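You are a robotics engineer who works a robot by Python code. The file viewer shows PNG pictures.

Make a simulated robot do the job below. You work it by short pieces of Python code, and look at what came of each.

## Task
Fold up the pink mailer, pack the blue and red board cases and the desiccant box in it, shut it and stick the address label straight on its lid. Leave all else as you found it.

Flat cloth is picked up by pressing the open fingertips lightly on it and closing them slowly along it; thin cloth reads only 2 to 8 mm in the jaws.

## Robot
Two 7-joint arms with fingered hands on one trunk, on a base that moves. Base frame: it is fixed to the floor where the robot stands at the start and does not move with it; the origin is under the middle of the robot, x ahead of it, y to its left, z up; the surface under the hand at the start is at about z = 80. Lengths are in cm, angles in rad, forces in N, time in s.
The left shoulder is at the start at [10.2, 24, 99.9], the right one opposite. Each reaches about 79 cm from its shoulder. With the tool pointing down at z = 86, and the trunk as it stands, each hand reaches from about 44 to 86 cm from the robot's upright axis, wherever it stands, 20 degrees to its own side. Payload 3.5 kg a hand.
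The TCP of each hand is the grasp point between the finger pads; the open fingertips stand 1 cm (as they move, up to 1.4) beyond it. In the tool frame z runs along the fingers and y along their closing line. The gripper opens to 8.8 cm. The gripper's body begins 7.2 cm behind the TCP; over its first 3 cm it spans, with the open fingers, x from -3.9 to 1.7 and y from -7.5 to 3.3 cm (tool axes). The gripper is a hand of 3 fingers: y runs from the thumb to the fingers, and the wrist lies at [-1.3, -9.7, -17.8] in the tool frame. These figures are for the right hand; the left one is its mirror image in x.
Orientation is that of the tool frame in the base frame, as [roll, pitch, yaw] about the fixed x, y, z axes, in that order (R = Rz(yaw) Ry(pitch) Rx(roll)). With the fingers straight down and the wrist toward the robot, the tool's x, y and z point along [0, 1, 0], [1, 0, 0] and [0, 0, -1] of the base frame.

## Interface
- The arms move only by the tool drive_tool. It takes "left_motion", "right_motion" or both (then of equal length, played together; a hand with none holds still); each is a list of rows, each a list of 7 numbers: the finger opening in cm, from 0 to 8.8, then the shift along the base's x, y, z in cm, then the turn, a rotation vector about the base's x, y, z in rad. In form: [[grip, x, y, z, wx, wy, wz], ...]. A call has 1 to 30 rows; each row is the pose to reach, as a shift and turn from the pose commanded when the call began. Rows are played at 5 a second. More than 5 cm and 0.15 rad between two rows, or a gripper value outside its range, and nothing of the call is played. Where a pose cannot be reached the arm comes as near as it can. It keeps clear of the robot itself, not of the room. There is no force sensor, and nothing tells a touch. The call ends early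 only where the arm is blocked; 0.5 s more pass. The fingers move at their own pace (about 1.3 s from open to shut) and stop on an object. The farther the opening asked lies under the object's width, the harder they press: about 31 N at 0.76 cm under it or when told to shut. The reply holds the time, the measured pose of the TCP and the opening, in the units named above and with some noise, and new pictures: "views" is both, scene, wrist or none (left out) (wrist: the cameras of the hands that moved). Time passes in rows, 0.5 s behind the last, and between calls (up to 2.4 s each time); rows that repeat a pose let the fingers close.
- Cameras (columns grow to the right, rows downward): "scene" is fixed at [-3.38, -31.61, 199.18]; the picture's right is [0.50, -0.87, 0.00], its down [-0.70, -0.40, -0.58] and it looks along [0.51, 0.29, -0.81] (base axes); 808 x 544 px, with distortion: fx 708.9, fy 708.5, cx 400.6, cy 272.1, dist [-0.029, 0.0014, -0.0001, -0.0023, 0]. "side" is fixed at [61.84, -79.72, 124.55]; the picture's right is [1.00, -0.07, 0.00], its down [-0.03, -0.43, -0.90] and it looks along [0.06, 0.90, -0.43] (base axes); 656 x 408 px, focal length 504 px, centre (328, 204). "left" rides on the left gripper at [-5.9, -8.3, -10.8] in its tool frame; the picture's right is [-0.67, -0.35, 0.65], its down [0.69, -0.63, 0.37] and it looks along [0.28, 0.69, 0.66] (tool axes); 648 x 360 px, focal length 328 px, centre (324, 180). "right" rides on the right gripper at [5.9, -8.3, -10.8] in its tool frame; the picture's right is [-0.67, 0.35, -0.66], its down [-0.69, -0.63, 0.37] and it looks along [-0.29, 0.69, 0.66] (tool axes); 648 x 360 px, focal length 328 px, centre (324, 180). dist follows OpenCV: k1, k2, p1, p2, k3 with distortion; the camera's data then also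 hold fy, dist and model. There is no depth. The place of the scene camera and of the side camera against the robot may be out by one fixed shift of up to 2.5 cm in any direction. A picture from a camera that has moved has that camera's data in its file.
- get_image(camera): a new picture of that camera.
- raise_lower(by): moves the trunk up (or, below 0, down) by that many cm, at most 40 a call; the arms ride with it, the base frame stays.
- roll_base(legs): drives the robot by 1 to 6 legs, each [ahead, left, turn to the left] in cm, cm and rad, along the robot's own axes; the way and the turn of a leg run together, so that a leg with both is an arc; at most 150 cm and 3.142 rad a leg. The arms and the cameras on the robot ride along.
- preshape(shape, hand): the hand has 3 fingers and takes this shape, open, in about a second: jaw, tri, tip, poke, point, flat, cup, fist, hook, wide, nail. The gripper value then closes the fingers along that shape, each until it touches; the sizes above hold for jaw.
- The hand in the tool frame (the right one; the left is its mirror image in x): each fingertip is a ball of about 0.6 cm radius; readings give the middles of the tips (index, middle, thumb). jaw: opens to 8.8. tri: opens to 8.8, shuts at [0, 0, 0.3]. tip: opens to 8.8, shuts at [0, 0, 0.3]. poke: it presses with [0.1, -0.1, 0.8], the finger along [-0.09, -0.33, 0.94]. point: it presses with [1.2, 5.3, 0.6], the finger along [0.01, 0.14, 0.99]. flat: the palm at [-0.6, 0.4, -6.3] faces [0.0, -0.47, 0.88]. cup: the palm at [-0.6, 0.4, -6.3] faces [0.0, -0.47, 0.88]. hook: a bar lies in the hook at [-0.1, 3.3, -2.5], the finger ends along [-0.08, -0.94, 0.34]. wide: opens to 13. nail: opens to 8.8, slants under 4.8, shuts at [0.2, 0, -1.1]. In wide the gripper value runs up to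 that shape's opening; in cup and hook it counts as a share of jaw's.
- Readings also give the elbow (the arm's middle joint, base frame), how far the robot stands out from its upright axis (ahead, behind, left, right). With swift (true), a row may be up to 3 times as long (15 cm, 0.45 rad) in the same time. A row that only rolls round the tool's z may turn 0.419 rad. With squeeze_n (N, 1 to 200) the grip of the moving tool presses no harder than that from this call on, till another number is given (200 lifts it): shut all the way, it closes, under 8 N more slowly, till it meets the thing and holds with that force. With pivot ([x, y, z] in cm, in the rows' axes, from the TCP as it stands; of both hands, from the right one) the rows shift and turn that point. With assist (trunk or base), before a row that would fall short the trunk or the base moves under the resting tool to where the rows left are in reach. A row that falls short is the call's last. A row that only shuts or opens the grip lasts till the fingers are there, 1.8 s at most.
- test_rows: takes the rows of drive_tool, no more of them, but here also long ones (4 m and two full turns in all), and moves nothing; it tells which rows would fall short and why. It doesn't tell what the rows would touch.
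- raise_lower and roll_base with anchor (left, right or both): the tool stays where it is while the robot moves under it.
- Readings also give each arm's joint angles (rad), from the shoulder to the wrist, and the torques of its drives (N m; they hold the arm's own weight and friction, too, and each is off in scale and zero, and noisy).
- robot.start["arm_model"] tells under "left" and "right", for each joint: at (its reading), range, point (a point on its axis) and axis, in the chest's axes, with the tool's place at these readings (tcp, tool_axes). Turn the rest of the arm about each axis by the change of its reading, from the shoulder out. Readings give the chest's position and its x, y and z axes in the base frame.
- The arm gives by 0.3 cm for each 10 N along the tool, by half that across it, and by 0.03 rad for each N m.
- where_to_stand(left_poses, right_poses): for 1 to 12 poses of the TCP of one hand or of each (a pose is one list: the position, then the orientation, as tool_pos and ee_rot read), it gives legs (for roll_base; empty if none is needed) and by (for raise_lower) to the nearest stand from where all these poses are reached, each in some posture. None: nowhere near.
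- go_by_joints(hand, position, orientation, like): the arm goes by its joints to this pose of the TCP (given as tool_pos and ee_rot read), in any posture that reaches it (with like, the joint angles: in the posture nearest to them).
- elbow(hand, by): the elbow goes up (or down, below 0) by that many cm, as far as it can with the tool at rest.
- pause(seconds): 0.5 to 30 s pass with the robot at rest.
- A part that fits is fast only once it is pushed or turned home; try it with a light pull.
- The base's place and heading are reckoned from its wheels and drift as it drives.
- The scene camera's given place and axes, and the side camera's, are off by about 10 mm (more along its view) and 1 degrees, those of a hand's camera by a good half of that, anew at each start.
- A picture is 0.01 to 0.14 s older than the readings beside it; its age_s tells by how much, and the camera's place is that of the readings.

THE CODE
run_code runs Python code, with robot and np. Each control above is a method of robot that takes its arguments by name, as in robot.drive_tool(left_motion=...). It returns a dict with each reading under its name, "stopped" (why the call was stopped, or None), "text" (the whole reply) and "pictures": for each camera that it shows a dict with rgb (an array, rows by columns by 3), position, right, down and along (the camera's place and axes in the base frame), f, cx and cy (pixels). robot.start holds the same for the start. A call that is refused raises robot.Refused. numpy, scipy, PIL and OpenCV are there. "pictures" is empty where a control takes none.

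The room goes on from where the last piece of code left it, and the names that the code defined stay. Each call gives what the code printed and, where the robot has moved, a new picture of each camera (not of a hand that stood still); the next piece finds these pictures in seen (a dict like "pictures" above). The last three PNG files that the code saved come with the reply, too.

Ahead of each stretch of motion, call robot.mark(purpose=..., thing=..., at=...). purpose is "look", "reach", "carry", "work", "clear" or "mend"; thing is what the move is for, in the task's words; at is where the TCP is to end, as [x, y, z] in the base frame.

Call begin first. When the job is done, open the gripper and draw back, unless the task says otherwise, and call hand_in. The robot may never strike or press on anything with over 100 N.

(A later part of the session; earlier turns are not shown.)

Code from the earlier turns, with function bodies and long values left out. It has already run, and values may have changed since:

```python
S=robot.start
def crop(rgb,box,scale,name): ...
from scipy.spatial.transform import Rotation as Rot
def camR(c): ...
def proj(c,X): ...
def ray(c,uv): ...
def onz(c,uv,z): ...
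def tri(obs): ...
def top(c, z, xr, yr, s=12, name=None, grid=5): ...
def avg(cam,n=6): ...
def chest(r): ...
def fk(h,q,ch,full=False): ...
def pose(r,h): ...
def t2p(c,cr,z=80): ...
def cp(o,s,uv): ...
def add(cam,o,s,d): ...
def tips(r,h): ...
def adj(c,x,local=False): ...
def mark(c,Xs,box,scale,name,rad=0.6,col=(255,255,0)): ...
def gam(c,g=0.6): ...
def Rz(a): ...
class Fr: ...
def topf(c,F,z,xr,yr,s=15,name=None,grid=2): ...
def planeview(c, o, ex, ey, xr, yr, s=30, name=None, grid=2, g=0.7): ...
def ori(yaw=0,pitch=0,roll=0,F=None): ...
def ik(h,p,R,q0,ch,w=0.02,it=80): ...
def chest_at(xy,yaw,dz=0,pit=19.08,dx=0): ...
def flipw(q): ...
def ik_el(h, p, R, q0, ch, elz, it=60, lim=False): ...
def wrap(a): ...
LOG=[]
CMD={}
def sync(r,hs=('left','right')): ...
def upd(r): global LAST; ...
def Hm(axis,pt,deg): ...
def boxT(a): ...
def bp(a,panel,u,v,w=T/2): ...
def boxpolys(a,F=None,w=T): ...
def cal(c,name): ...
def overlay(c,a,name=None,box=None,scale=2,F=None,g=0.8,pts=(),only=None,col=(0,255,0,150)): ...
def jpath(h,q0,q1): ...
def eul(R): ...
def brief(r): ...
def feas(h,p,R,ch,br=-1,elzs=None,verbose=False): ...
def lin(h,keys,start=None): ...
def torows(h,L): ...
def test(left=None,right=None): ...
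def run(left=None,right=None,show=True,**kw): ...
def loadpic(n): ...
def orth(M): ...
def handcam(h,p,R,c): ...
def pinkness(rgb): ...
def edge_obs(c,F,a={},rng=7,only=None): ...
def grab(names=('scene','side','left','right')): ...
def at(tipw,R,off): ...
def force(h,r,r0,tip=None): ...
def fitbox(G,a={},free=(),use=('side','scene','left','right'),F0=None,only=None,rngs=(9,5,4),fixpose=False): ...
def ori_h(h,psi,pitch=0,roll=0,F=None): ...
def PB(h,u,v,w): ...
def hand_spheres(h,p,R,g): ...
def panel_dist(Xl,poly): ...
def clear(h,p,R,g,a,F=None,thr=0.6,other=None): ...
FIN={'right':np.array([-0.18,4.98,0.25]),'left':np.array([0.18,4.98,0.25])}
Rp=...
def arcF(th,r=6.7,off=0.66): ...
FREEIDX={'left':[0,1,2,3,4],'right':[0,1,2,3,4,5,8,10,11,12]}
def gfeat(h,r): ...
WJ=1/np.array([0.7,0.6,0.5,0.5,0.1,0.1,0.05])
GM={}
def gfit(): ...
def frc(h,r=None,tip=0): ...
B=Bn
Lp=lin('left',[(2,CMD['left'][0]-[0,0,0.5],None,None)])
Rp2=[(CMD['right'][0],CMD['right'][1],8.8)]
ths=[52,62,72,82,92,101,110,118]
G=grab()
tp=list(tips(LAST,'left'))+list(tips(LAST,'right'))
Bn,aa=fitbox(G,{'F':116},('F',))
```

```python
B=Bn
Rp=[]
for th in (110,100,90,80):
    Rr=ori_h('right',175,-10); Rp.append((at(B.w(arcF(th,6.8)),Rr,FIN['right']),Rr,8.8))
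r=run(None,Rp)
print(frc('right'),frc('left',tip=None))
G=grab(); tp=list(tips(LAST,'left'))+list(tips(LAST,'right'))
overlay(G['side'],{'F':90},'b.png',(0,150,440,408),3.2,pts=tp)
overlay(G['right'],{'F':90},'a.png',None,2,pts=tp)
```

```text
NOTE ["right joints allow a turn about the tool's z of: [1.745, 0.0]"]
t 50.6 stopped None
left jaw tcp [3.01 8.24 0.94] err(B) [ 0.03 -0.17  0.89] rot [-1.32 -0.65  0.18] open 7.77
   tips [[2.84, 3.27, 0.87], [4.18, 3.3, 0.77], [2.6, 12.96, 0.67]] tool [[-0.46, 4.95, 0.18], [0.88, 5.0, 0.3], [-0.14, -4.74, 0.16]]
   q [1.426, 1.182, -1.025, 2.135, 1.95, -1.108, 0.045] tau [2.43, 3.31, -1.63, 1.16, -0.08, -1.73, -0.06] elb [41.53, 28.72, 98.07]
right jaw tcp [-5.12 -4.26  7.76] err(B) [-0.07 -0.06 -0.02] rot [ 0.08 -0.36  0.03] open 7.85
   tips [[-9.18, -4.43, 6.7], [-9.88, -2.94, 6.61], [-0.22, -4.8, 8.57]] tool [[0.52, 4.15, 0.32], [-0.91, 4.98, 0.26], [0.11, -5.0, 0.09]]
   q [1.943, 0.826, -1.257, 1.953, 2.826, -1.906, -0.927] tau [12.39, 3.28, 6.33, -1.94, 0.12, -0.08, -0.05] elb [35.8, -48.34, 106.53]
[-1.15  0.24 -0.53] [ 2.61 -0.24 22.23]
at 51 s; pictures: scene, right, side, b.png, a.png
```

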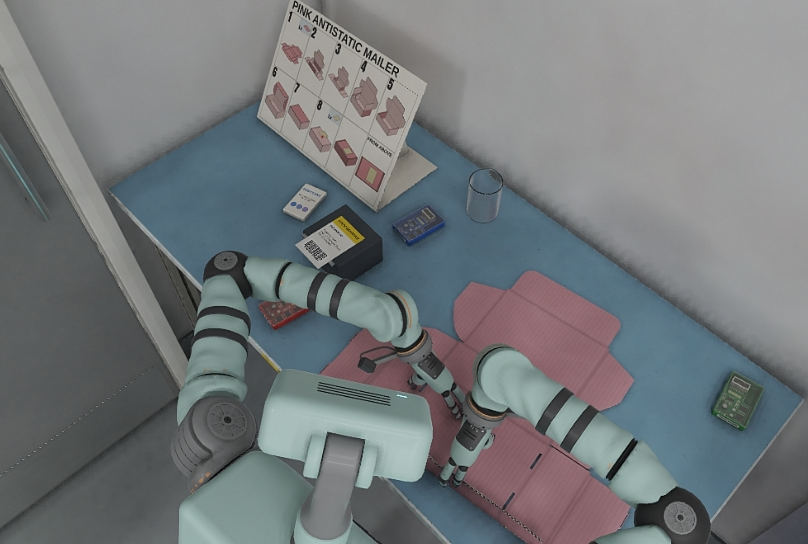

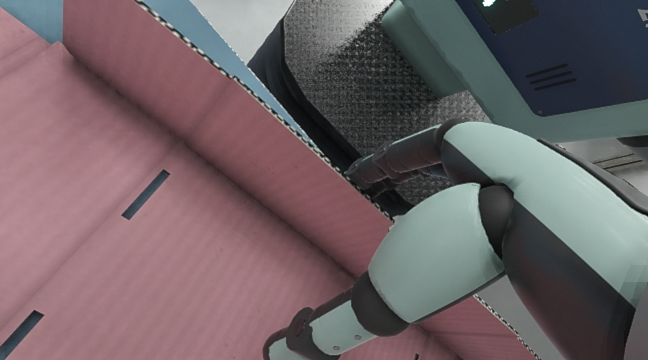

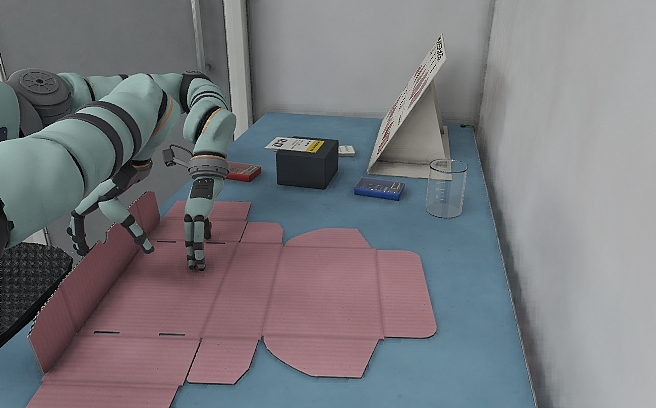

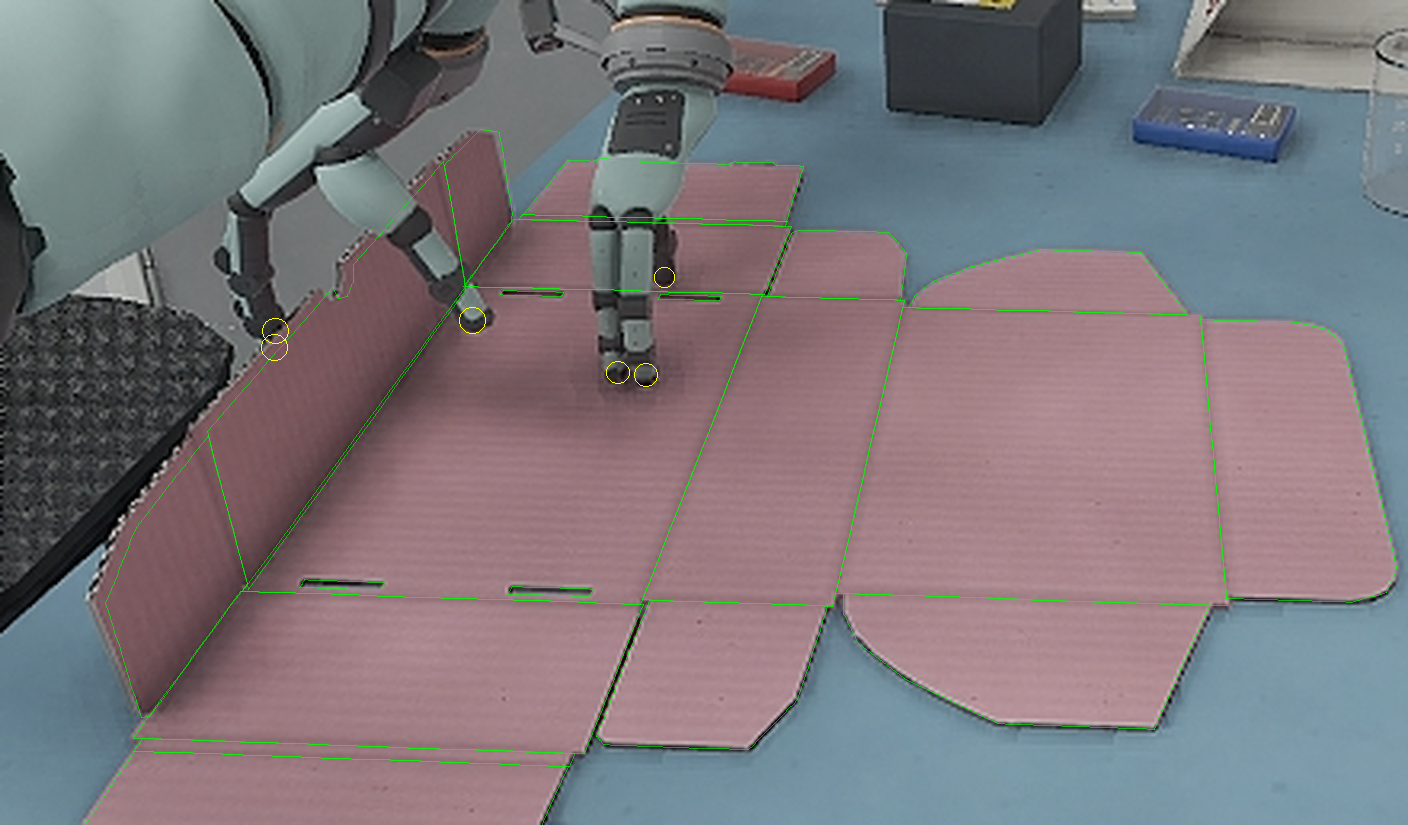

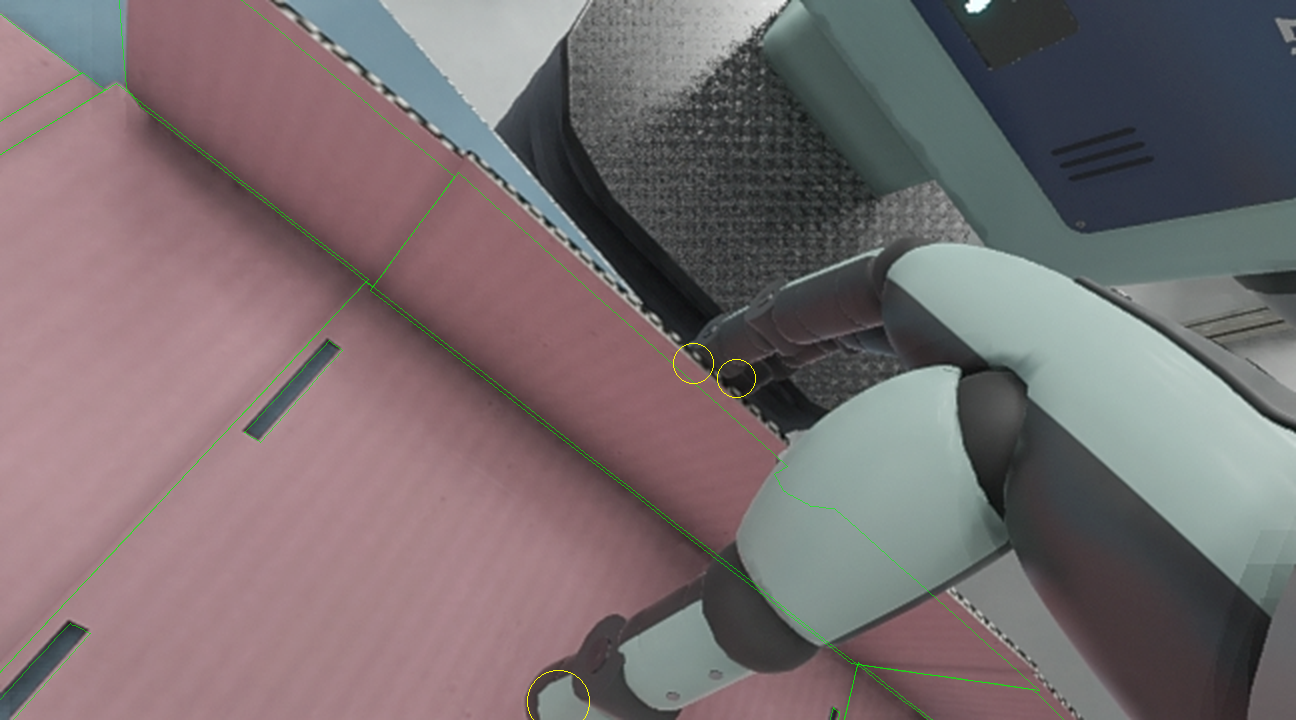

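```python
Rp=[]; ths=(92,104,116,126,133)
for i,th in enumerate(ths):
    Rr=ori_h('right',175-2*(i+1),-10-1.0*(i+1)); Rp.append((at(B.w(arcF(th,6.6)),Rr,FIN['right']),Rr,8.8))
for th,r_ in zip(ths,Rp): print(th,clear('right',*r_,{'F':th},other=(*CMD['left'],8.8)))
t=test(None,Rp)
r=run(None,Rp)
print(frc('right'),frc('left',tip=None))
G=grab(); tp=list(tips(LAST,'left'))+list(tips(LAST,'right'))
overlay(G['side'],{'F':135},'b.png',(0,150,440,408),3.2,pts=tp)
overlay(G['right'],{'F':135},'a.png',None,2,pts=tp)
```

```text
92 ['F:mitip -0.08']
104 ['F:mitip -0.10']
116 ['F:mitip -0.11']
126 ['F:mitip -0.12']
133 ['F:mitip -0.12']
every row is in reach
right fingertips at the last pose, as now bent (base frame): [[39.2, -20.9, 85.6], [38.9, -19.3, 85.4], [47.4, -23.8, 88.2]]
NOTE ["right joints allow a turn about the tool's z of: [2.094, -0.349]"]
t 54.6 stopped None
left jaw tcp [3.02 8.24 0.96] err(B) [ 0.04 -0.18  0.91] rot [-1.15 -0.58  0.29] open 7.78
   tips [[2.86, 3.26, 0.88], [4.2, 3.29, 0.77], [2.75, 12.82, 0.72]] tool [[-0.46, 4.95, 0.18], [0.88, 5.0, 0.3], [0.0, -4.6, 0.15]]
   q [1.426, 1.182, -1.025, 2.135, 1.95, -1.11, 0.047] tau [2.38, 3.26, -1.8, 1.21, 0.13, -1.79, -0.09] elb [41.36, 28.78, 98.47]
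right jaw tcp [ 0.45 -5.09  6.96] err(B) [-0.06 -0.09  0.06] rot [-0.15  0.11 -0.16] open 7.91
   tips [[-3.37, -4.6, 5.49], [-3.9, -2.98, 5.42], [5.1, -6.46, 8.16]] tool [[0.52, 4.06, 0.44], [-0.91, 4.98, 0.26], [0.11, -5.0, 0.09]]
   q [1.929, 0.838, -1.278, 1.82, 2.728, -1.902, -0.902] tau [12.36, 4.76, 6.53, -1.76, -0.6, -0.25, -0.14] elb [35.87, -48.67, 106.26]
[-3.57 -0.    1.2 ] [ 3.63 -0.91 21.98]
at 55 s; pictures: scene, right, side, b.png, a.png
```

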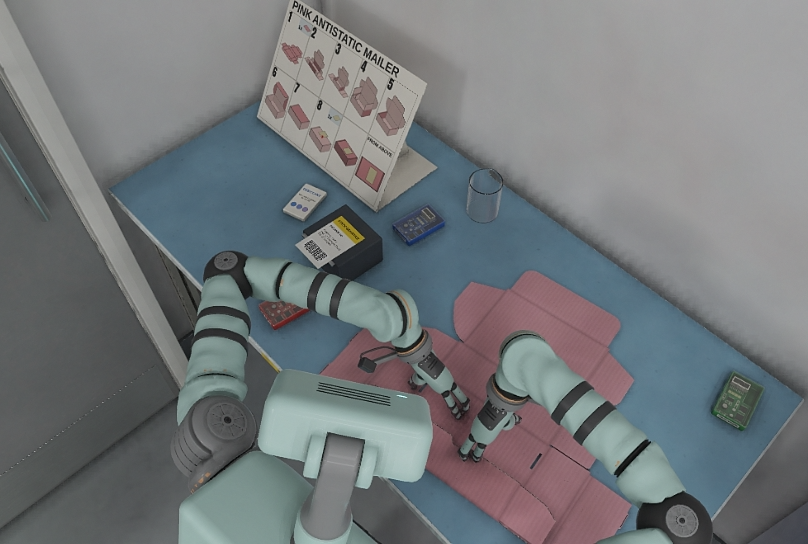

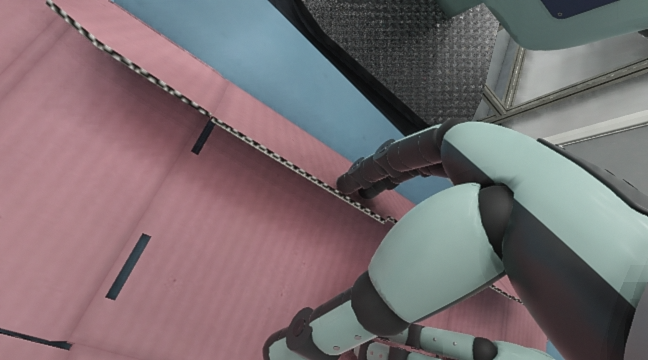

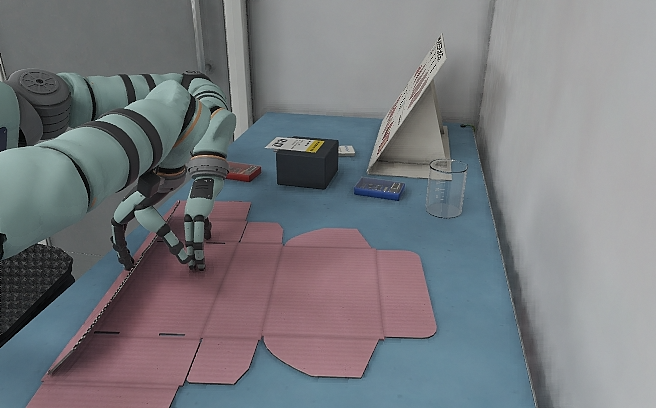

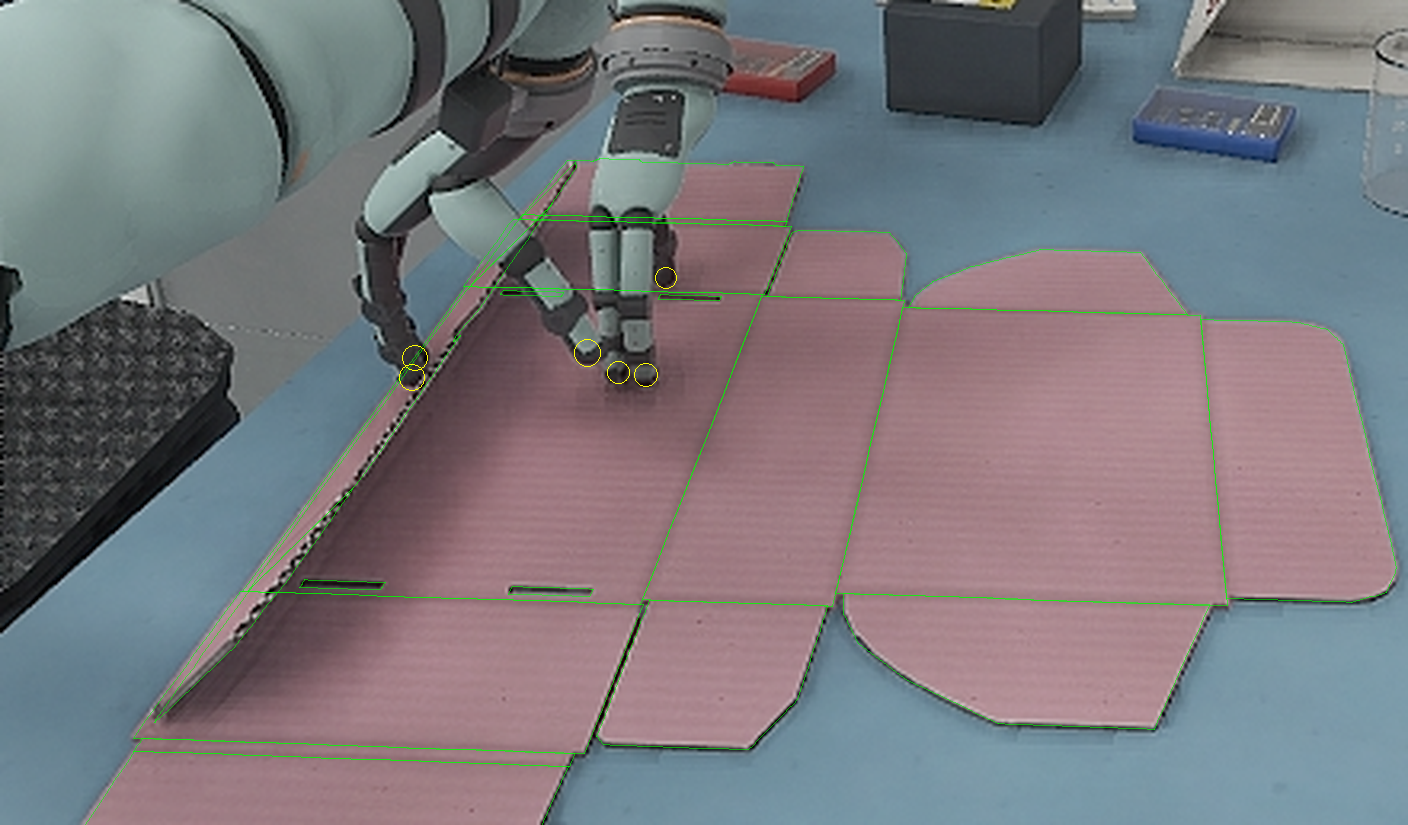

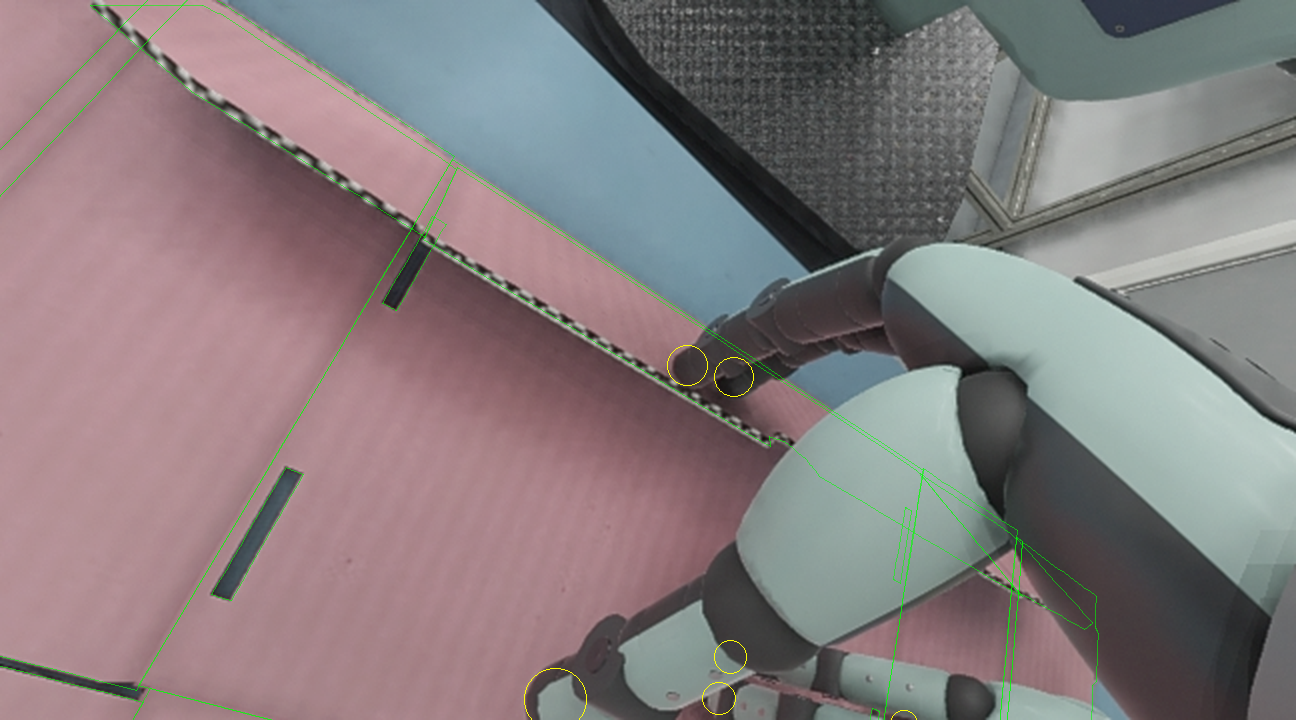

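```python
class Fg(Fr):
    def __init__(s,o,R): s.o=np.array(o,float); s.R=R; s.yaw=np.arctan2(R[1,0],R[0,0])
def tilt(F,axis,pt,deg):
    M=Hm(axis,pt,deg); return Fg(F.w(M[:3,3]),F.R@M[:3,:3])
# how far can the lid lean before it meets the holding hand?
for u,v,roll,psi in[(-2.3,10.5,0,90),(-2.3,10.5,-12,90),(-2.3,10.5,12,90),(-2.8,12,12,90),(-3.2,12,10,90),(-3,13.5,12,90),(-3,15,12,90),(-3.5,15,8,80)]:
    R=ori_h('left',psi,0,roll); p=B.w((u,v,1.0)); N,X,rad=hand_spheres('left',p,R,8.8)
    Kmax=90
    for K in range(90,150):
        c=[s for s in clear('left',p,R,8.8,{'F':90,'K':K},thr=0) if s.split(':')[0] in('K','KL','lid','WL','flap')]
        if c: break
    print(u,v,roll,psi,'wrist',B.l(X[N.index('wrist')+1]).round(),'K',K,c,[s for s in clear('left',p,R,8.8,{'F':90},thr=1.0) if s[0]=='F'])
```

```text
-2.3 10.5 0 90 wrist [-1. 20. 19.] K 106 ['WL:wrist -0.24'] []
-2.3 10.5 -12 90 wrist [-5. 20. 19.] K 117 ['WL:wrist -0.20'] []
-2.3 10.5 12 90 wrist [ 3. 20. 18.] K 95 ['WL:wrist -0.04'] []
-2.8 12 12 90 wrist [ 2. 22. 18.] K 101 ['WL:wrist -0.06'] []
-3.2 12 10 90 wrist [ 1. 22. 18.] K 104 ['WL:wrist -0.09'] []
-3 13.5 12 90 wrist [ 2. 23. 18.] K 107 ['WL:flange -0.18'] []
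-3 15 12 90 wrist [ 2. 25. 18.] K 110 ['WL:flange -0.03'] []
-3.5 15 8 80 wrist [-1. 25. 18.] K 119 ['WL:flange -0.06'] []
at 55 s; pictures: none, as the robot has not moved
```

```python
def lidmax(p,R,g=8.8,lid=0):
    for K in range(95,150):
        c=[s for s in clear('left',p,R,g,{'F':90,'K':K,'lid':lid},thr=0) if s.split(':')[0] in('K','KL','lid','WL','flap')]
        if c: break
    return K,c
for v in(11.5,13,14.5):
  for u,roll,psi in[(-2.3,-15,90),(-2.3,-20,90),(-1.5,-25,90),(-3,-12,80),(-2.3,-18,80),(-2.5,-12,70),(-1,-25,80)]:
    R=ori_h('left',psi,0,roll); p=B.w((u,v,1.0))
    print(u,v,roll,psi,lidmax(p,R),[s for s in clear('left',p,R,8.8,{'F':90},thr=1.0) if s[0]=='F'])
```

```text
-2.3 11.5 -15 90 (120, ['WL:wrist -0.13']) []
-2.3 11.5 -20 90 (124, ['WL:wrist -0.27']) []
-1.5 11.5 -25 90 (125, ['WL:wrist -0.05']) []
-3 11.5 -12 80 (123, ['WL:wrist -0.26']) []
-2.3 11.5 -18 80 (125, ['WL:wrist -0.11']) []
-2.5 11.5 -12 70 (124, ['WL:wrist -0.02']) []
-1 11.5 -25 80 (127, ['WL:wrist -0.23']) []
-2.3 13 -15 90 (122, ['WL:flange -0.06']) []
-2.3 13 -20 90 (125, ['WL:flange -0.03']) []
-1.5 13 -25 90 (126, ['WL:flange -0.01']) []
-3 13 -12 80 (124, ['WL:wrist -0.00']) []
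-2.3 13 -18 80 (127, ['WL:flange -0.27']) []
-2.5 13 -12 70 (125, ['WL:wrist -0.03']) []
-1 13 -25 80 (127, ['WL:flange -0.09']) []
-2.3 14.5 -15 90 (124, ['WL:flange -0.22']) []
-2.3 14.5 -20 90 (127, ['WL:flange -0.17']) []
-1.5 14.5 -25 90 (128, ['WL:flange -0.09']) []
-3 14.5 -12 80 (125, ['WL:flange -0.03']) []
-2.3 14.5 -18 80 (127, ['WL:flange -0.18']) []
-2.5 14.5 -12 70 (126, ['WL:flange -0.24']) []
-1 14.5 -25 80 (128, ['WL:flange -0.15']) []
at 55 s; pictures: none, as the robot has not moved
```

```python
TIPC=np.array([0,0,0.3])
def ori_sweep(Kh,p,tau,F=None):
    K=np.radians(Kh); p=np.radians(p); er=np.array([np.cos(K),0,np.sin(K)]); v=np.array([0,1.,0]); n=np.array([-np.sin(K),0,np.cos(K)])
    z=-er*np.cos(p)+v*np.sin(p); y=v*np.cos(p)+er*np.sin(p); x=np.cross(y,z)
    R=np.c_[x,y,z]@Rot.from_euler('y',tau,degrees=True).as_matrix()
    return (F or B).R@R
Rs0=ori_sweep(0,85,-24); print((B.R.T@Rs0).round(2))
Rp=[]
for th in (121,107,93,82):
    Rr=ori_h('right',165,-14); Rp.append((at(B.w(arcF(th,6.9)),Rr,FIN['right']),Rr,8.8))
Rp+=lin('right',[(2,Rp[-1][0]+B.R@[0,-2,4.0],ori_h('right',155,-10),8.0),(6,B.w((5,-16,11)),ori_h('right',105,15,20),4),(8,at(B.w((22,-21,2.3)),Rs0,TIPC),Rs0,0)],start=Rp[-1])
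print(len(Rp))
RLp=ori_h('left',178,-8)
Lp=[(CMD['left'][0],CMD['left'][1],8.8)]*5
Lp+=lin('left',[(3,B.w((2,8.5,7)),ori_h('left',100,-2),None),(10,B.w((-7.5,5,11)),RLp,6),(3,B.w((-8.0,4.5,6.3)),RLp,5)])
n=max(len(Lp),len(Rp)); Lp+=[Lp[-1]]*(n-len(Lp)); Rp+=[Rp[-1]]*(n-len(Rp))
for i,(l,r_) in enumerate(zip(Lp,Rp)):
    if i>2: print(i,clear('left',*l,{'F':90},thr=1),clear('right',*r_,{'F':90},other=l,thr=1))
t=test(Lp,Rp)
```

```text
[[-0.04  1.   -0.08]
 [ 0.41  0.09  0.91]
 [ 0.91  0.   -0.41]]
27
3 ['table:ixtip -0.75', 'base:ix0 -0.53', 'L:thtip -0.58'] ['F:mitip 0.78']
4 ['table:ixtip -0.75', 'base:ix0 -0.53', 'L:thtip -0.58'] []
5 [] []
6 [] []
7 [] []
8 [] []
9 [] []
10 [] []
11 [] []
12 [] []
13 ['F:ixtip 0.55'] []
14 ['F:mitip 0.76'] []
15 [] []
16 [] []
17 [] []
18 [] []
19 [] []
20 [] []
21 [] []
22 [] []
23 [] []
24 [] []
25 [] []
26 [] ['table:mitip 0.93']
left hand would fall short: row 17, 18 (row 17: joint 5 at its end (1 is at the shoulder); short by 0.4 cm and 0.052 rad; another posture of the arm reaches the last pose; with assist the robot looks for a place from which the rows are in reach)
right hand would fall short: row 7, 8, 9, 10, 11, 12, 13, 14, 15, 16, 17, 18, 19 (row 7: joint 5 at its end (1 is at the shoulder); short by 1.7 cm and 0.14 rad; another posture of the arm reaches the last pose; with assist the robot looks for a place from which the rows are in reach)
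left fingertips at the last pose, as now bent (base frame): [[30.9, -10.5, 85.5], [30.7, -11.9, 85.4], [40.3, -11.7, 87.0]]
right fingertips at the last pose, as now bent (base frame): [[66.5, -40.2, 82.8], [67.4, -40.9, 81.6], [57.4, -40.3, 82.6]]
at 57 s; pictures: scene, side
```

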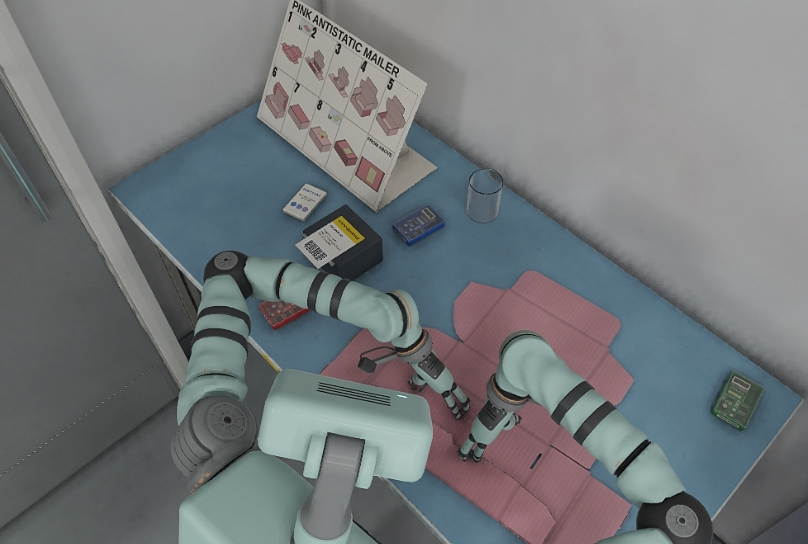

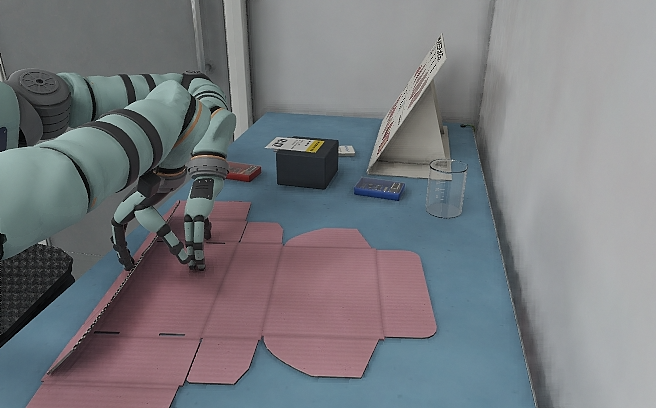

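```python
def wrist_solutions(h,p,R,ch,q4):
    """given the first four joints, both wrist solutions (numerically)"""
    out=[]
    for br in(-1,1):
        for s5,s7 in((1.5,0),(-1.5,0),(3,2),(0,-2),(1.5,3),(-1.5,3)):
            q=np.r_[q4,s5,br*1.3,s7]
            for _ in range(25):
                P_,R_,pts,axs=fk(h,q,ch,True); e=Rot.from_matrix(R@R_.T).as_rotvec()
                if np.linalg.norm(e)<1e-3: break
                J=axs[4:].T; d=J.T@np.linalg.solve(J@J.T+1e-3*np.eye(3),e); q[4:]+=d*min(1,0.6/np.abs(d).max())
            q=wrap(q)
            if np.linalg.norm(e)<5e-3 and q[5]*br>0: out.append(q); break
    return out
WR={'right':np.array([-1.26,-9.69,-17.78]),'left':np.array([1.27,-9.69,-17.78])}
def arm4(h,W,ch,elz):
    q=np.array([1.4,0.9,-1.0,1.6,0,0,0.])
    for _ in range(40):
        P_,R_,pts,axs=fk(h,q,ch,True)
        e=np.r_[W-pts[5],elz-pts[3,2]]
        if np.abs(e).max()<0.02: return q[:4],pts[3]
        J=np.r_[np.cross(axs[:4],pts[5]-pts[:4]).T,[np.r_[np.cross(axs[:3],pts[3]-pts[:3])[:,2],0]]]
        d=J.T@np.linalg.solve(J@J.T+1.0*np.eye(4),e); q[:4]+=d*min(1,0.4/np.abs(d).max()); q[3]=max(q[3],0.36)
    return None,None
def table(h,p,R,ch,elzs,label=''):
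    s=label
    for elz in elzs:
        q4,el=arm4(h,p+R@WR[h],ch,elz)
        if q4 is None: s+=' | %d: -'%elz; continue
        s+=' | %d j4=%.1f'%(elz,q4[3])+''.join(' %s[%.1f %.1f %.1f]'%('NP'[int(q[5]>0)],*q[4:]) for q in wrist_solutions(h,p,R,ch,q4))
    print(s)
cp_,cR_=chest(LAST)
for dz in(0,14):
    ch=(cp_+[0,0,dz],cR_); print('dz',dz); ez=(92,102) if dz==0 else (94,104)
    for nm,tip,R in[('hs out',(22,-21,2.3),Rs0),('hs in',(22,-11,3),Rs0),('K45',(18,-11,9),ori_sweep(45,60,-8)),('K90',(8.7,-10,10),ori_sweep(85,35,0)),('K135',(3.5,-10,6),ori_sweep(100,20,0)),
                    ('side0',(-4,-26,3),ori_h('right',90,25)),('sideend',(0,-12,4),ori_h('right',90,0)),('ear',(0,-8,5),ori_h('right',90,0)),('pinchF',(-8,-4,6),ori_h('right',178,-8)),('pinchF2',(-13,-4,5),ori_h('right',178,-25))]:
        table('right',B.w(tip),R,ch,ez,nm)
```

```text
dz 0
hs out | 92 j4=1.3 N[2.7 -0.8 0.2] P[-0.9 0.8 3.0] | 102 j4=1.3 N[-2.5 -0.7 -0.5] P[0.2 0.7 2.3]
hs in | 92 j4=1.5 N[2.3 -0.5 0.5] P[-1.1 0.5 -2.9] | 102 j4=1.5 N[-2.5 -0.4 -0.7] P[0.4 0.4 2.3]
K45 | 92 j4=1.2 N[-3.1 -1.1 -0.6] P[-0.6 1.1 1.9] | 102 j4=1.2 N[-2.2 -1.2 -1.1] P[0.2 1.2 1.4]
K90 | 92 j4=1.7 N[2.7 -1.3 -0.6] P[-1.2 1.3 1.8] | 102 j4=1.7 N[3.1 -1.0 -1.1] P[-0.5 1.0 1.5]
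K135 | 92 j4=2.1 N[2.2 -1.1 -0.5] P[-1.5 1.1 2.0] | 102 j4=2.1 N[2.5 -0.7 -0.8] P[-1.1 0.7 1.9]
side0 | 92 j4=2.0 N[2.8 -1.5 -0.8] P[-1.2 1.5 1.5] | 102 j4=2.0 N[3.1 -1.2 -1.2] P[-0.8 1.2 1.2]
sideend | 92 j4=2.1 N[2.2 -1.6 0.0] P[-1.9 1.6 2.2] | 102 j4=2.2 N[2.3 -1.2 -0.2] P[-1.5 1.2 2.3]
ear | 92 j4=2.1 N[2.1 -1.6 0.2] P[-2.0 1.6 2.3] | 102 j4=2.1 N[2.2 -1.2 -0.1] P[-1.6 1.2 2.4]
pinchF | 92 j4=2.0 N[3.0 -2.6 -0.2] P[-2.2 2.6 0.8] | 102 j4=2.0 N[2.8 -2.0 -0.8] P[-1.7 2.0 1.0]
pinchF2 | 92 j4=2.3 N[2.8 -2.5 0.0] P[-2.4 2.5 1.1] | 102 j4=2.4 N[2.5 -1.9 -0.5] P[-1.9 1.9 1.4]
dz 14
hs out | 94 j4=0.9 N[2.2 -1.1 0.1] P[-1.5 1.1 2.7] | 104 j4=0.9 N[-2.7 -0.8 -0.5] P[-0.0 0.8 2.2]
hs in | 94 j4=1.1 N[2.2 -0.8 0.2] P[-1.4 0.8 2.9] | 104 j4=1.1 N[-2.7 -0.5 -0.7] P[0.1 0.5 2.2]
K45 | 94 j4=0.9 N[2.5 -1.6 -0.4] P[-1.6 1.6 1.7] | 104 j4=0.9 N[-2.5 -1.4 -1.0] P[-0.1 1.4 1.3]
K90 | 94 j4=1.5 N[2.4 -1.5 -0.7] P[-1.6 1.5 1.6] | 104 j4=1.6 N[2.8 -1.1 -1.1] P[-0.9 1.1 1.4]
K135 | 94 j4=1.9 N[2.0 -1.3 -0.7] P[-1.9 1.3 1.7] | 104 j4=2.0 N[2.2 -0.8 -1.0] P[-1.4 0.8 1.8]
side0 | 94 j4=1.8 N[2.5 -1.7 -0.9] P[-1.7 1.7 1.2] | 104 j4=1.8 N[2.7 -1.3 -1.3] P[-1.1 1.3 1.2]
sideend | 94 j4=2.0 N[1.9 -1.7 -0.2] P[-2.3 1.7 1.9] | 104 j4=2.0 N[1.9 -1.2 -0.3] P[-1.9 1.2 2.2]
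ear | 94 j4=2.0 N[1.8 -1.7 -0.1] P[-2.4 1.7 2.1] | 104 j4=2.0 N[1.8 -1.2 -0.2] P[-2.0 1.2 2.3]
pinchF | 94 j4=1.9 N[2.9 -3.0 -0.1] P[-3.1 3.0 0.2] | 104 j4=2.0 N[2.4 -2.0 -0.9] P[-2.1 2.0 0.9]
pinchF2 | 94 j4=2.3 N[2.3 -2.6 -0.2] P[-3.0 2.6 0.8] | 104 j4=2.3 N[2.0 -1.9 -0.6] P[-2.4 1.9 1.3]
at 57 s; pictures: none, as the robot has not moved
```

```python
robot.mark(purpose='clear',thing='pink mailer, front wall',at=(Rp[3][0]+[0,0,14]).tolist())
Rp=[]
for th in (121,107,92,78):
    Rr=ori_h('right',165,-14); Rp.append((at(B.w(arcF(th,6.9)),Rr,FIN['right']),Rr,8.8))
Lp=lin('left',[(2,None,None,None),(2,CMD['left'][0]+[0,0,1.6],None,None)])
r=run(Lp,Rp,show=False)
r=upd(robot.raise_lower(by=14)); sync(r); brief(r); print(r['chest position'],r['chest axes'],r['trunk travel left (down, up)'])
G=grab(); tp=list(tips(LAST,'left'))+list(tips(LAST,'right'))
overlay(G['side'],{'F':90},'b.png',(0,150,440,408),3.2,pts=tp)
overlay(G['right'],{'F':90},'a.png',None,2,pts=tp)
```

```text
NOTE ["left joints allow a turn about the tool's z of: [1.396, -1.92]", "right joints allow a turn about the tool's z of: [1.396, -0.349]"]
t 61.5 stopped None
left jaw tcp [ 3.06  8.33 15.49] err(B) [0. 0. 0.] rot [0. 0. 0.] open 8.1
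   tips [[2.86, 3.36, 15.31], [4.2, 3.38, 15.18], [2.77, 13.29, 15.42]] tool [[-0.46, 4.95, 0.18], [0.88, 5.0, 0.3], [-0.04, -4.97, 0.07]]
   q [1.237, 0.986, -1.031, 1.847, 2.039, -1.211, -0.122] tau [12.62, 5.11, 7.21, 1.03, 0.19, 0.38, 0.06] elb [37.04, 27.13, 112.35]
right jaw tcp [-5.33 -5.09 22.  ] err(B) [0. 0. 0.] rot [0. 0. 0.] open 7.99
   tips [[-9.99, -4.36, 20.66], [-9.69, -2.96, 20.55], [-0.65, -6.47, 23.12]] tool [[0.52, 4.88, 0.17], [-0.91, 4.98, 0.26], [0.11, -5.0, 0.09]]
   q [1.674, 0.77, -1.25, 1.812, 2.7, -1.904, -0.913] tau [12.9, 4.52, 6.76, -0.65, 0.31, 0.13, 0.04] elb [29.45, -47.84, 121.27]
[1.24, -9.65, 116.33] [[0.978, -0.1647, -0.1277], [0.166, 0.9861, -0.0005], [0.1261, -0.0207, 0.9918]] [-24.0, 21.5]
at 62 s; pictures: scene, right, left, side, b.png, a.png
```

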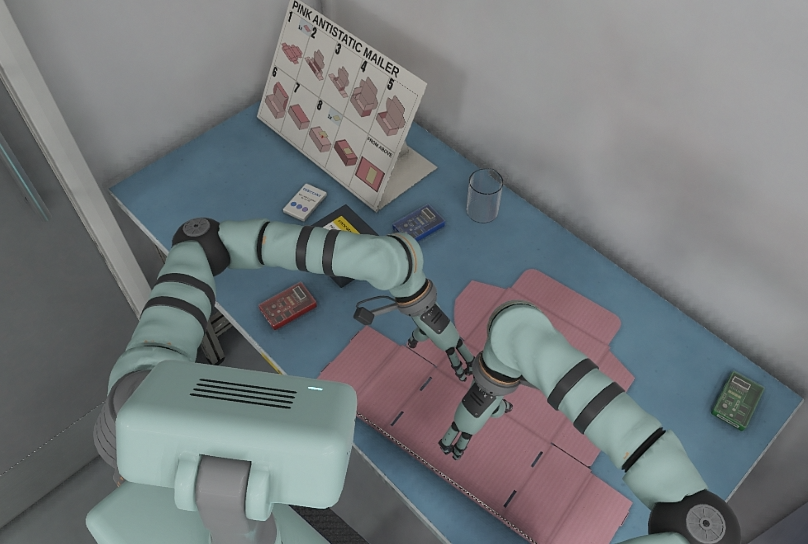

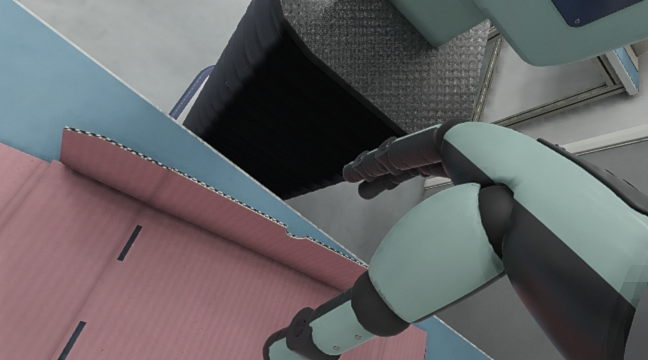

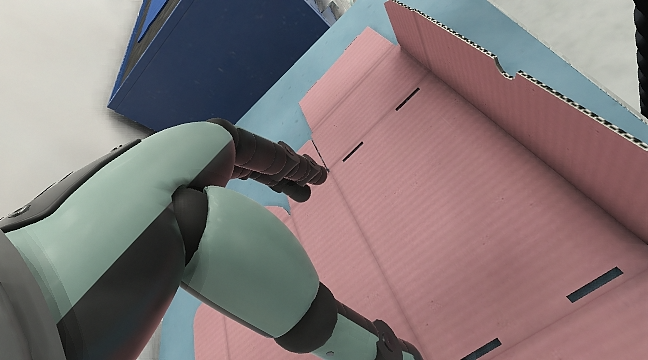

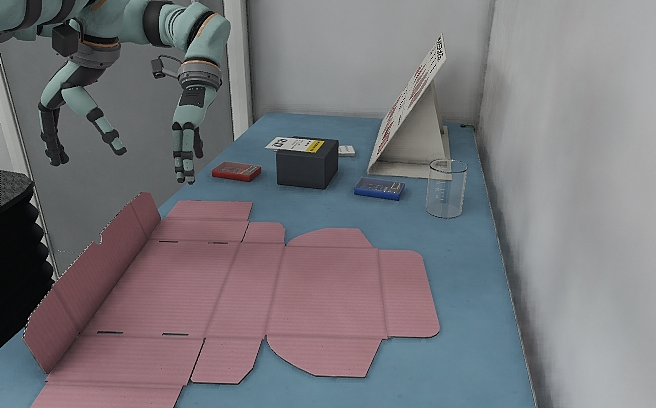

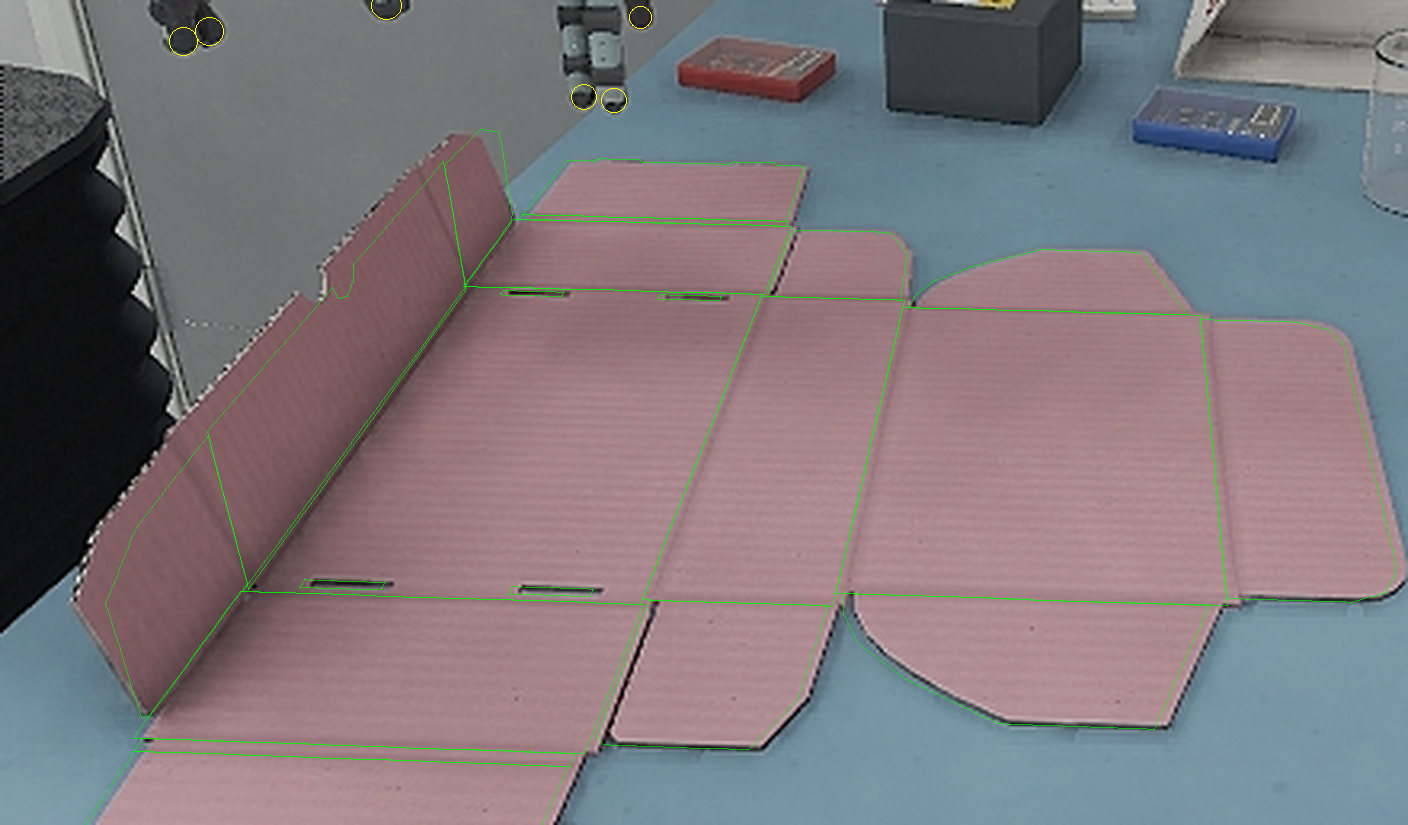

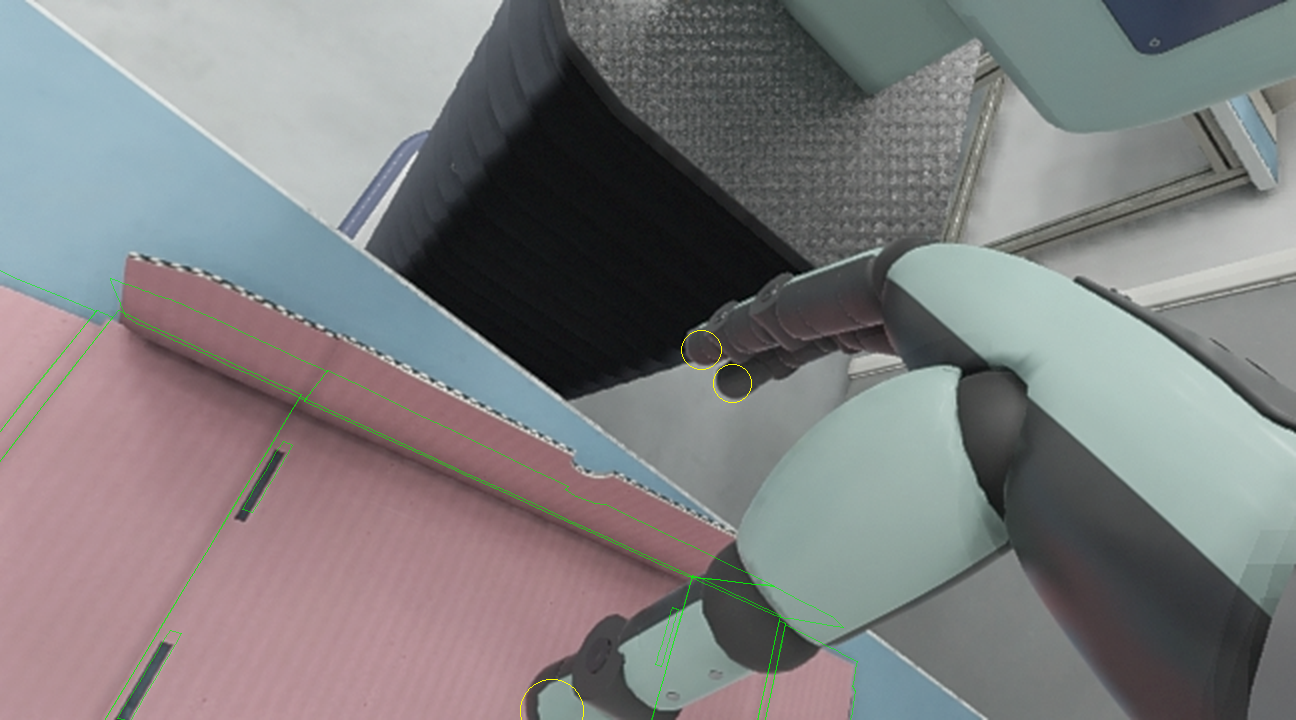

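```python
Bn,aa=fitbox(G,{'F':78},('F',),F0=Fr(B.w((0.3,0,0)),B.yaw)); B=Bn
ch=chest(LAST); print(B.l(ch[0]),B.l([-0.35,-9.7,0]))
for dx in(0,6):
    ch2=(ch[0]+B.R@[dx,0,0],ch[1]); print('dx',dx); ez=(94,102,110)
    for nm,tip,R in[('hs out',(22,-21,2.3),Rs0),('hs in',(22,-11,3),Rs0),('K45',(18,-11,9),ori_sweep(45,60,-8)),('K90',(8.7,-10,10),ori_sweep(85,35,0)),('K135',(3.5,-10,6),ori_sweep(100,20,0)),
                    ('side0',(-4,-26,3),ori_h('right',90,25))]:
        table('right',B.w(tip),R,ch2,ez,nm)
    for nm,tip,R in[('pinchF',(-9.3,-9.5,6),ori_h('left',178,-12)),('pinchFup',(-9.3,-9.5,12),ori_h('left',178,-12)),('hold',(-2.5,13,1),ori_h('left',82,0,-22))]:
        table('left',B.w(tip),R,ch2,(102,110),nm)
planeview(G['side'],[0,-25,0],[1,0,0],[0,0,1],(10,50),(50,110),12,'b.png',5)
print(LAST['stands out'])
```

```text
n 284 rms 0.42 shift [ 0.1  -0.01  0.18] {'F': 76.0}
[-42.79   2.28  36.22] [-44.36   2.04 -80.11]
dx 0
hs out | 94: - | 102: - | 110: -
hs in | 94: - | 102: - | 110: -
K45 | 94: - | 102: - | 110: -
K90 | 94: - | 102 j4=1.1 N[2.7 -1.4 -1.0] P[-1.3 1.4 1.3] | 110 j4=1.1 N[-3.0 -1.2 -1.4] P[-0.5 1.2 1.1]
K135 | 94 j4=1.6 N[2.0 -1.5 -0.8] P[-2.1 1.5 1.5] | 102 j4=1.6 N[2.2 -1.0 -1.0] P[-1.5 1.0 1.6] | 110 j4=1.6 N[2.6 -0.7 -1.4] P[-0.9 0.7 1.4]
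side0 | 94 j4=1.5 N[2.4 -2.0 -0.8] P[-2.0 2.0 1.0] | 102 j4=1.5 N[2.7 -1.5 -1.2] P[-1.3 1.5 1.1] | 110 j4=1.5 N[3.0 -1.2 -1.6] P[-0.8 1.2 0.9]
pinchF | 102 j4=1.3 N[2.2 -2.3 -0.8] P[-2.6 2.3 0.7] | 110 j4=1.3 N[2.3 -1.7 -1.1] P[-1.9 1.7 1.0]
pinchFup | 102 j4=1.4 N[2.5 -2.7 -0.4] P[-3.0 2.7 0.4] | 110 j4=1.4 N[2.4 -2.0 -0.9] P[-2.1 2.0 0.9]
hold | 102 j4=2.1 N[1.0 -0.9 -0.0] P[-2.7 0.9 2.7] | 110 j4=2.2 N[0.7 -0.7 0.4] P[-2.8 0.7 -3.1]
dx 6
hs out | 94: - | 102 j4=0.8 N[-3.1 -0.9 -0.4] P[-0.5 0.9 2.3] | 110: -
hs in | 94 j4=1.0 N[2.0 -1.0 0.2] P[-1.7 1.0 2.8] | 102 j4=1.0 N[3.1 -0.6 -0.4] P[-0.4 0.6 2.4] | 110 j4=1.0 N[-1.8 -0.8 -1.0] P[0.9 0.8 1.7]
K45 | 94: - | 102 j4=0.7 N[-2.9 -1.5 -0.8] P[-0.6 1.5 1.4] | 110: -
K90 | 94 j4=1.5 N[2.3 -1.7 -0.6] P[-1.9 1.7 1.5] | 102 j4=1.5 N[2.7 -1.2 -1.0] P[-1.2 1.2 1.4] | 110 j4=1.5 N[-3.1 -1.0 -1.4] P[-0.5 1.0 1.2]
K135 | 94 j4=1.9 N[1.9 -1.4 -0.7] P[-2.0 1.4 1.6] | 102 j4=1.9 N[2.1 -0.9 -0.9] P[-1.6 0.9 1.7] | 110 j4=1.9 N[2.4 -0.6 -1.3] P[-1.0 0.6 1.6]
side0 | 94 j4=1.7 N[2.4 -1.9 -0.8] P[-1.9 1.9 1.1] | 102 j4=1.7 N[2.6 -1.4 -1.2] P[-1.4 1.4 1.1] | 110 j4=1.7 N[2.9 -1.1 -1.6] P[-0.8 1.1 0.9]
pinchF | 102 j4=1.5 N[2.2 -2.1 -0.7] P[-2.4 2.1 1.0] | 110 j4=1.5 N[2.3 -1.6 -1.0] P[-1.9 1.6 1.2]
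pinchFup | 102 j4=1.6 N[2.4 -2.5 -0.4] P[-2.7 2.5 0.8] | 110 j4=1.6 N[2.4 -1.9 -0.7] P[-2.0 1.9 1.2]
hold | 102 j4=2.3 N[0.8 -1.0 0.2] P[-2.9 1.0 2.8] | 110 j4=2.3 N[0.5 -0.8 0.7] P[-3.1 0.8 -2.9]
[52.1, 24.7, 48.8, 38.3]
at 62 s; pictures: b.png
```

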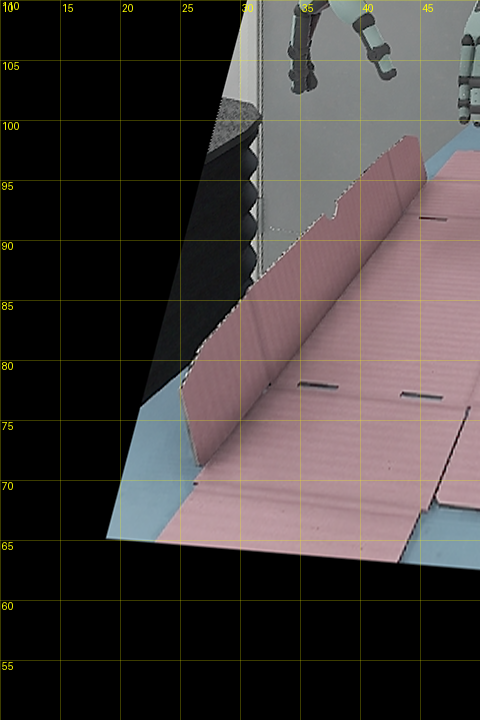

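```python
def line_on(c,uv,z): return B.l(onz(c,uv,z))
crop(gam(G['right'],0.45)['rgb'],(150,0,480,220),4,'a.png')
crop(gam(G['side'],0.45)['rgb'],(0,150,120,360),5,'b.png')
c=cal(loadpic('047_right'),'right')
for z in(60,65,70,75,80):
    print(z,[line_on(G['right'],uv,z).round(1)[:2] for uv in[(283,25),(310,58),(400,135)]],line_on(G['side'],(33,181),z).round(1)[:2])
```

```text
60 [array([-56.7,  -7.1]), array([-54.1,   1.1]), array([-52.4,  30.3])] [-73.  82.]
65 [array([-51.7,  -7.7]), array([-49.3,  -0.2]), array([-47.8,  26.4])] [-65.3  70.7]
70 [array([-46.7,  -8.2]), array([-44.6,  -1.4]), array([-43.2,  22.5])] [-57.6  59.4]
75 [array([-41.8,  -8.7]), array([-39.8,  -2.7]), array([-38.6,  18.5])] [-49.9  48.1]
80 [array([-36.8,  -9.2]), array([-35.1,  -3.9]), array([-34. ,  14.6])] [-42.2  36.8]
at 62 s; pictures: a.png, b.png
```

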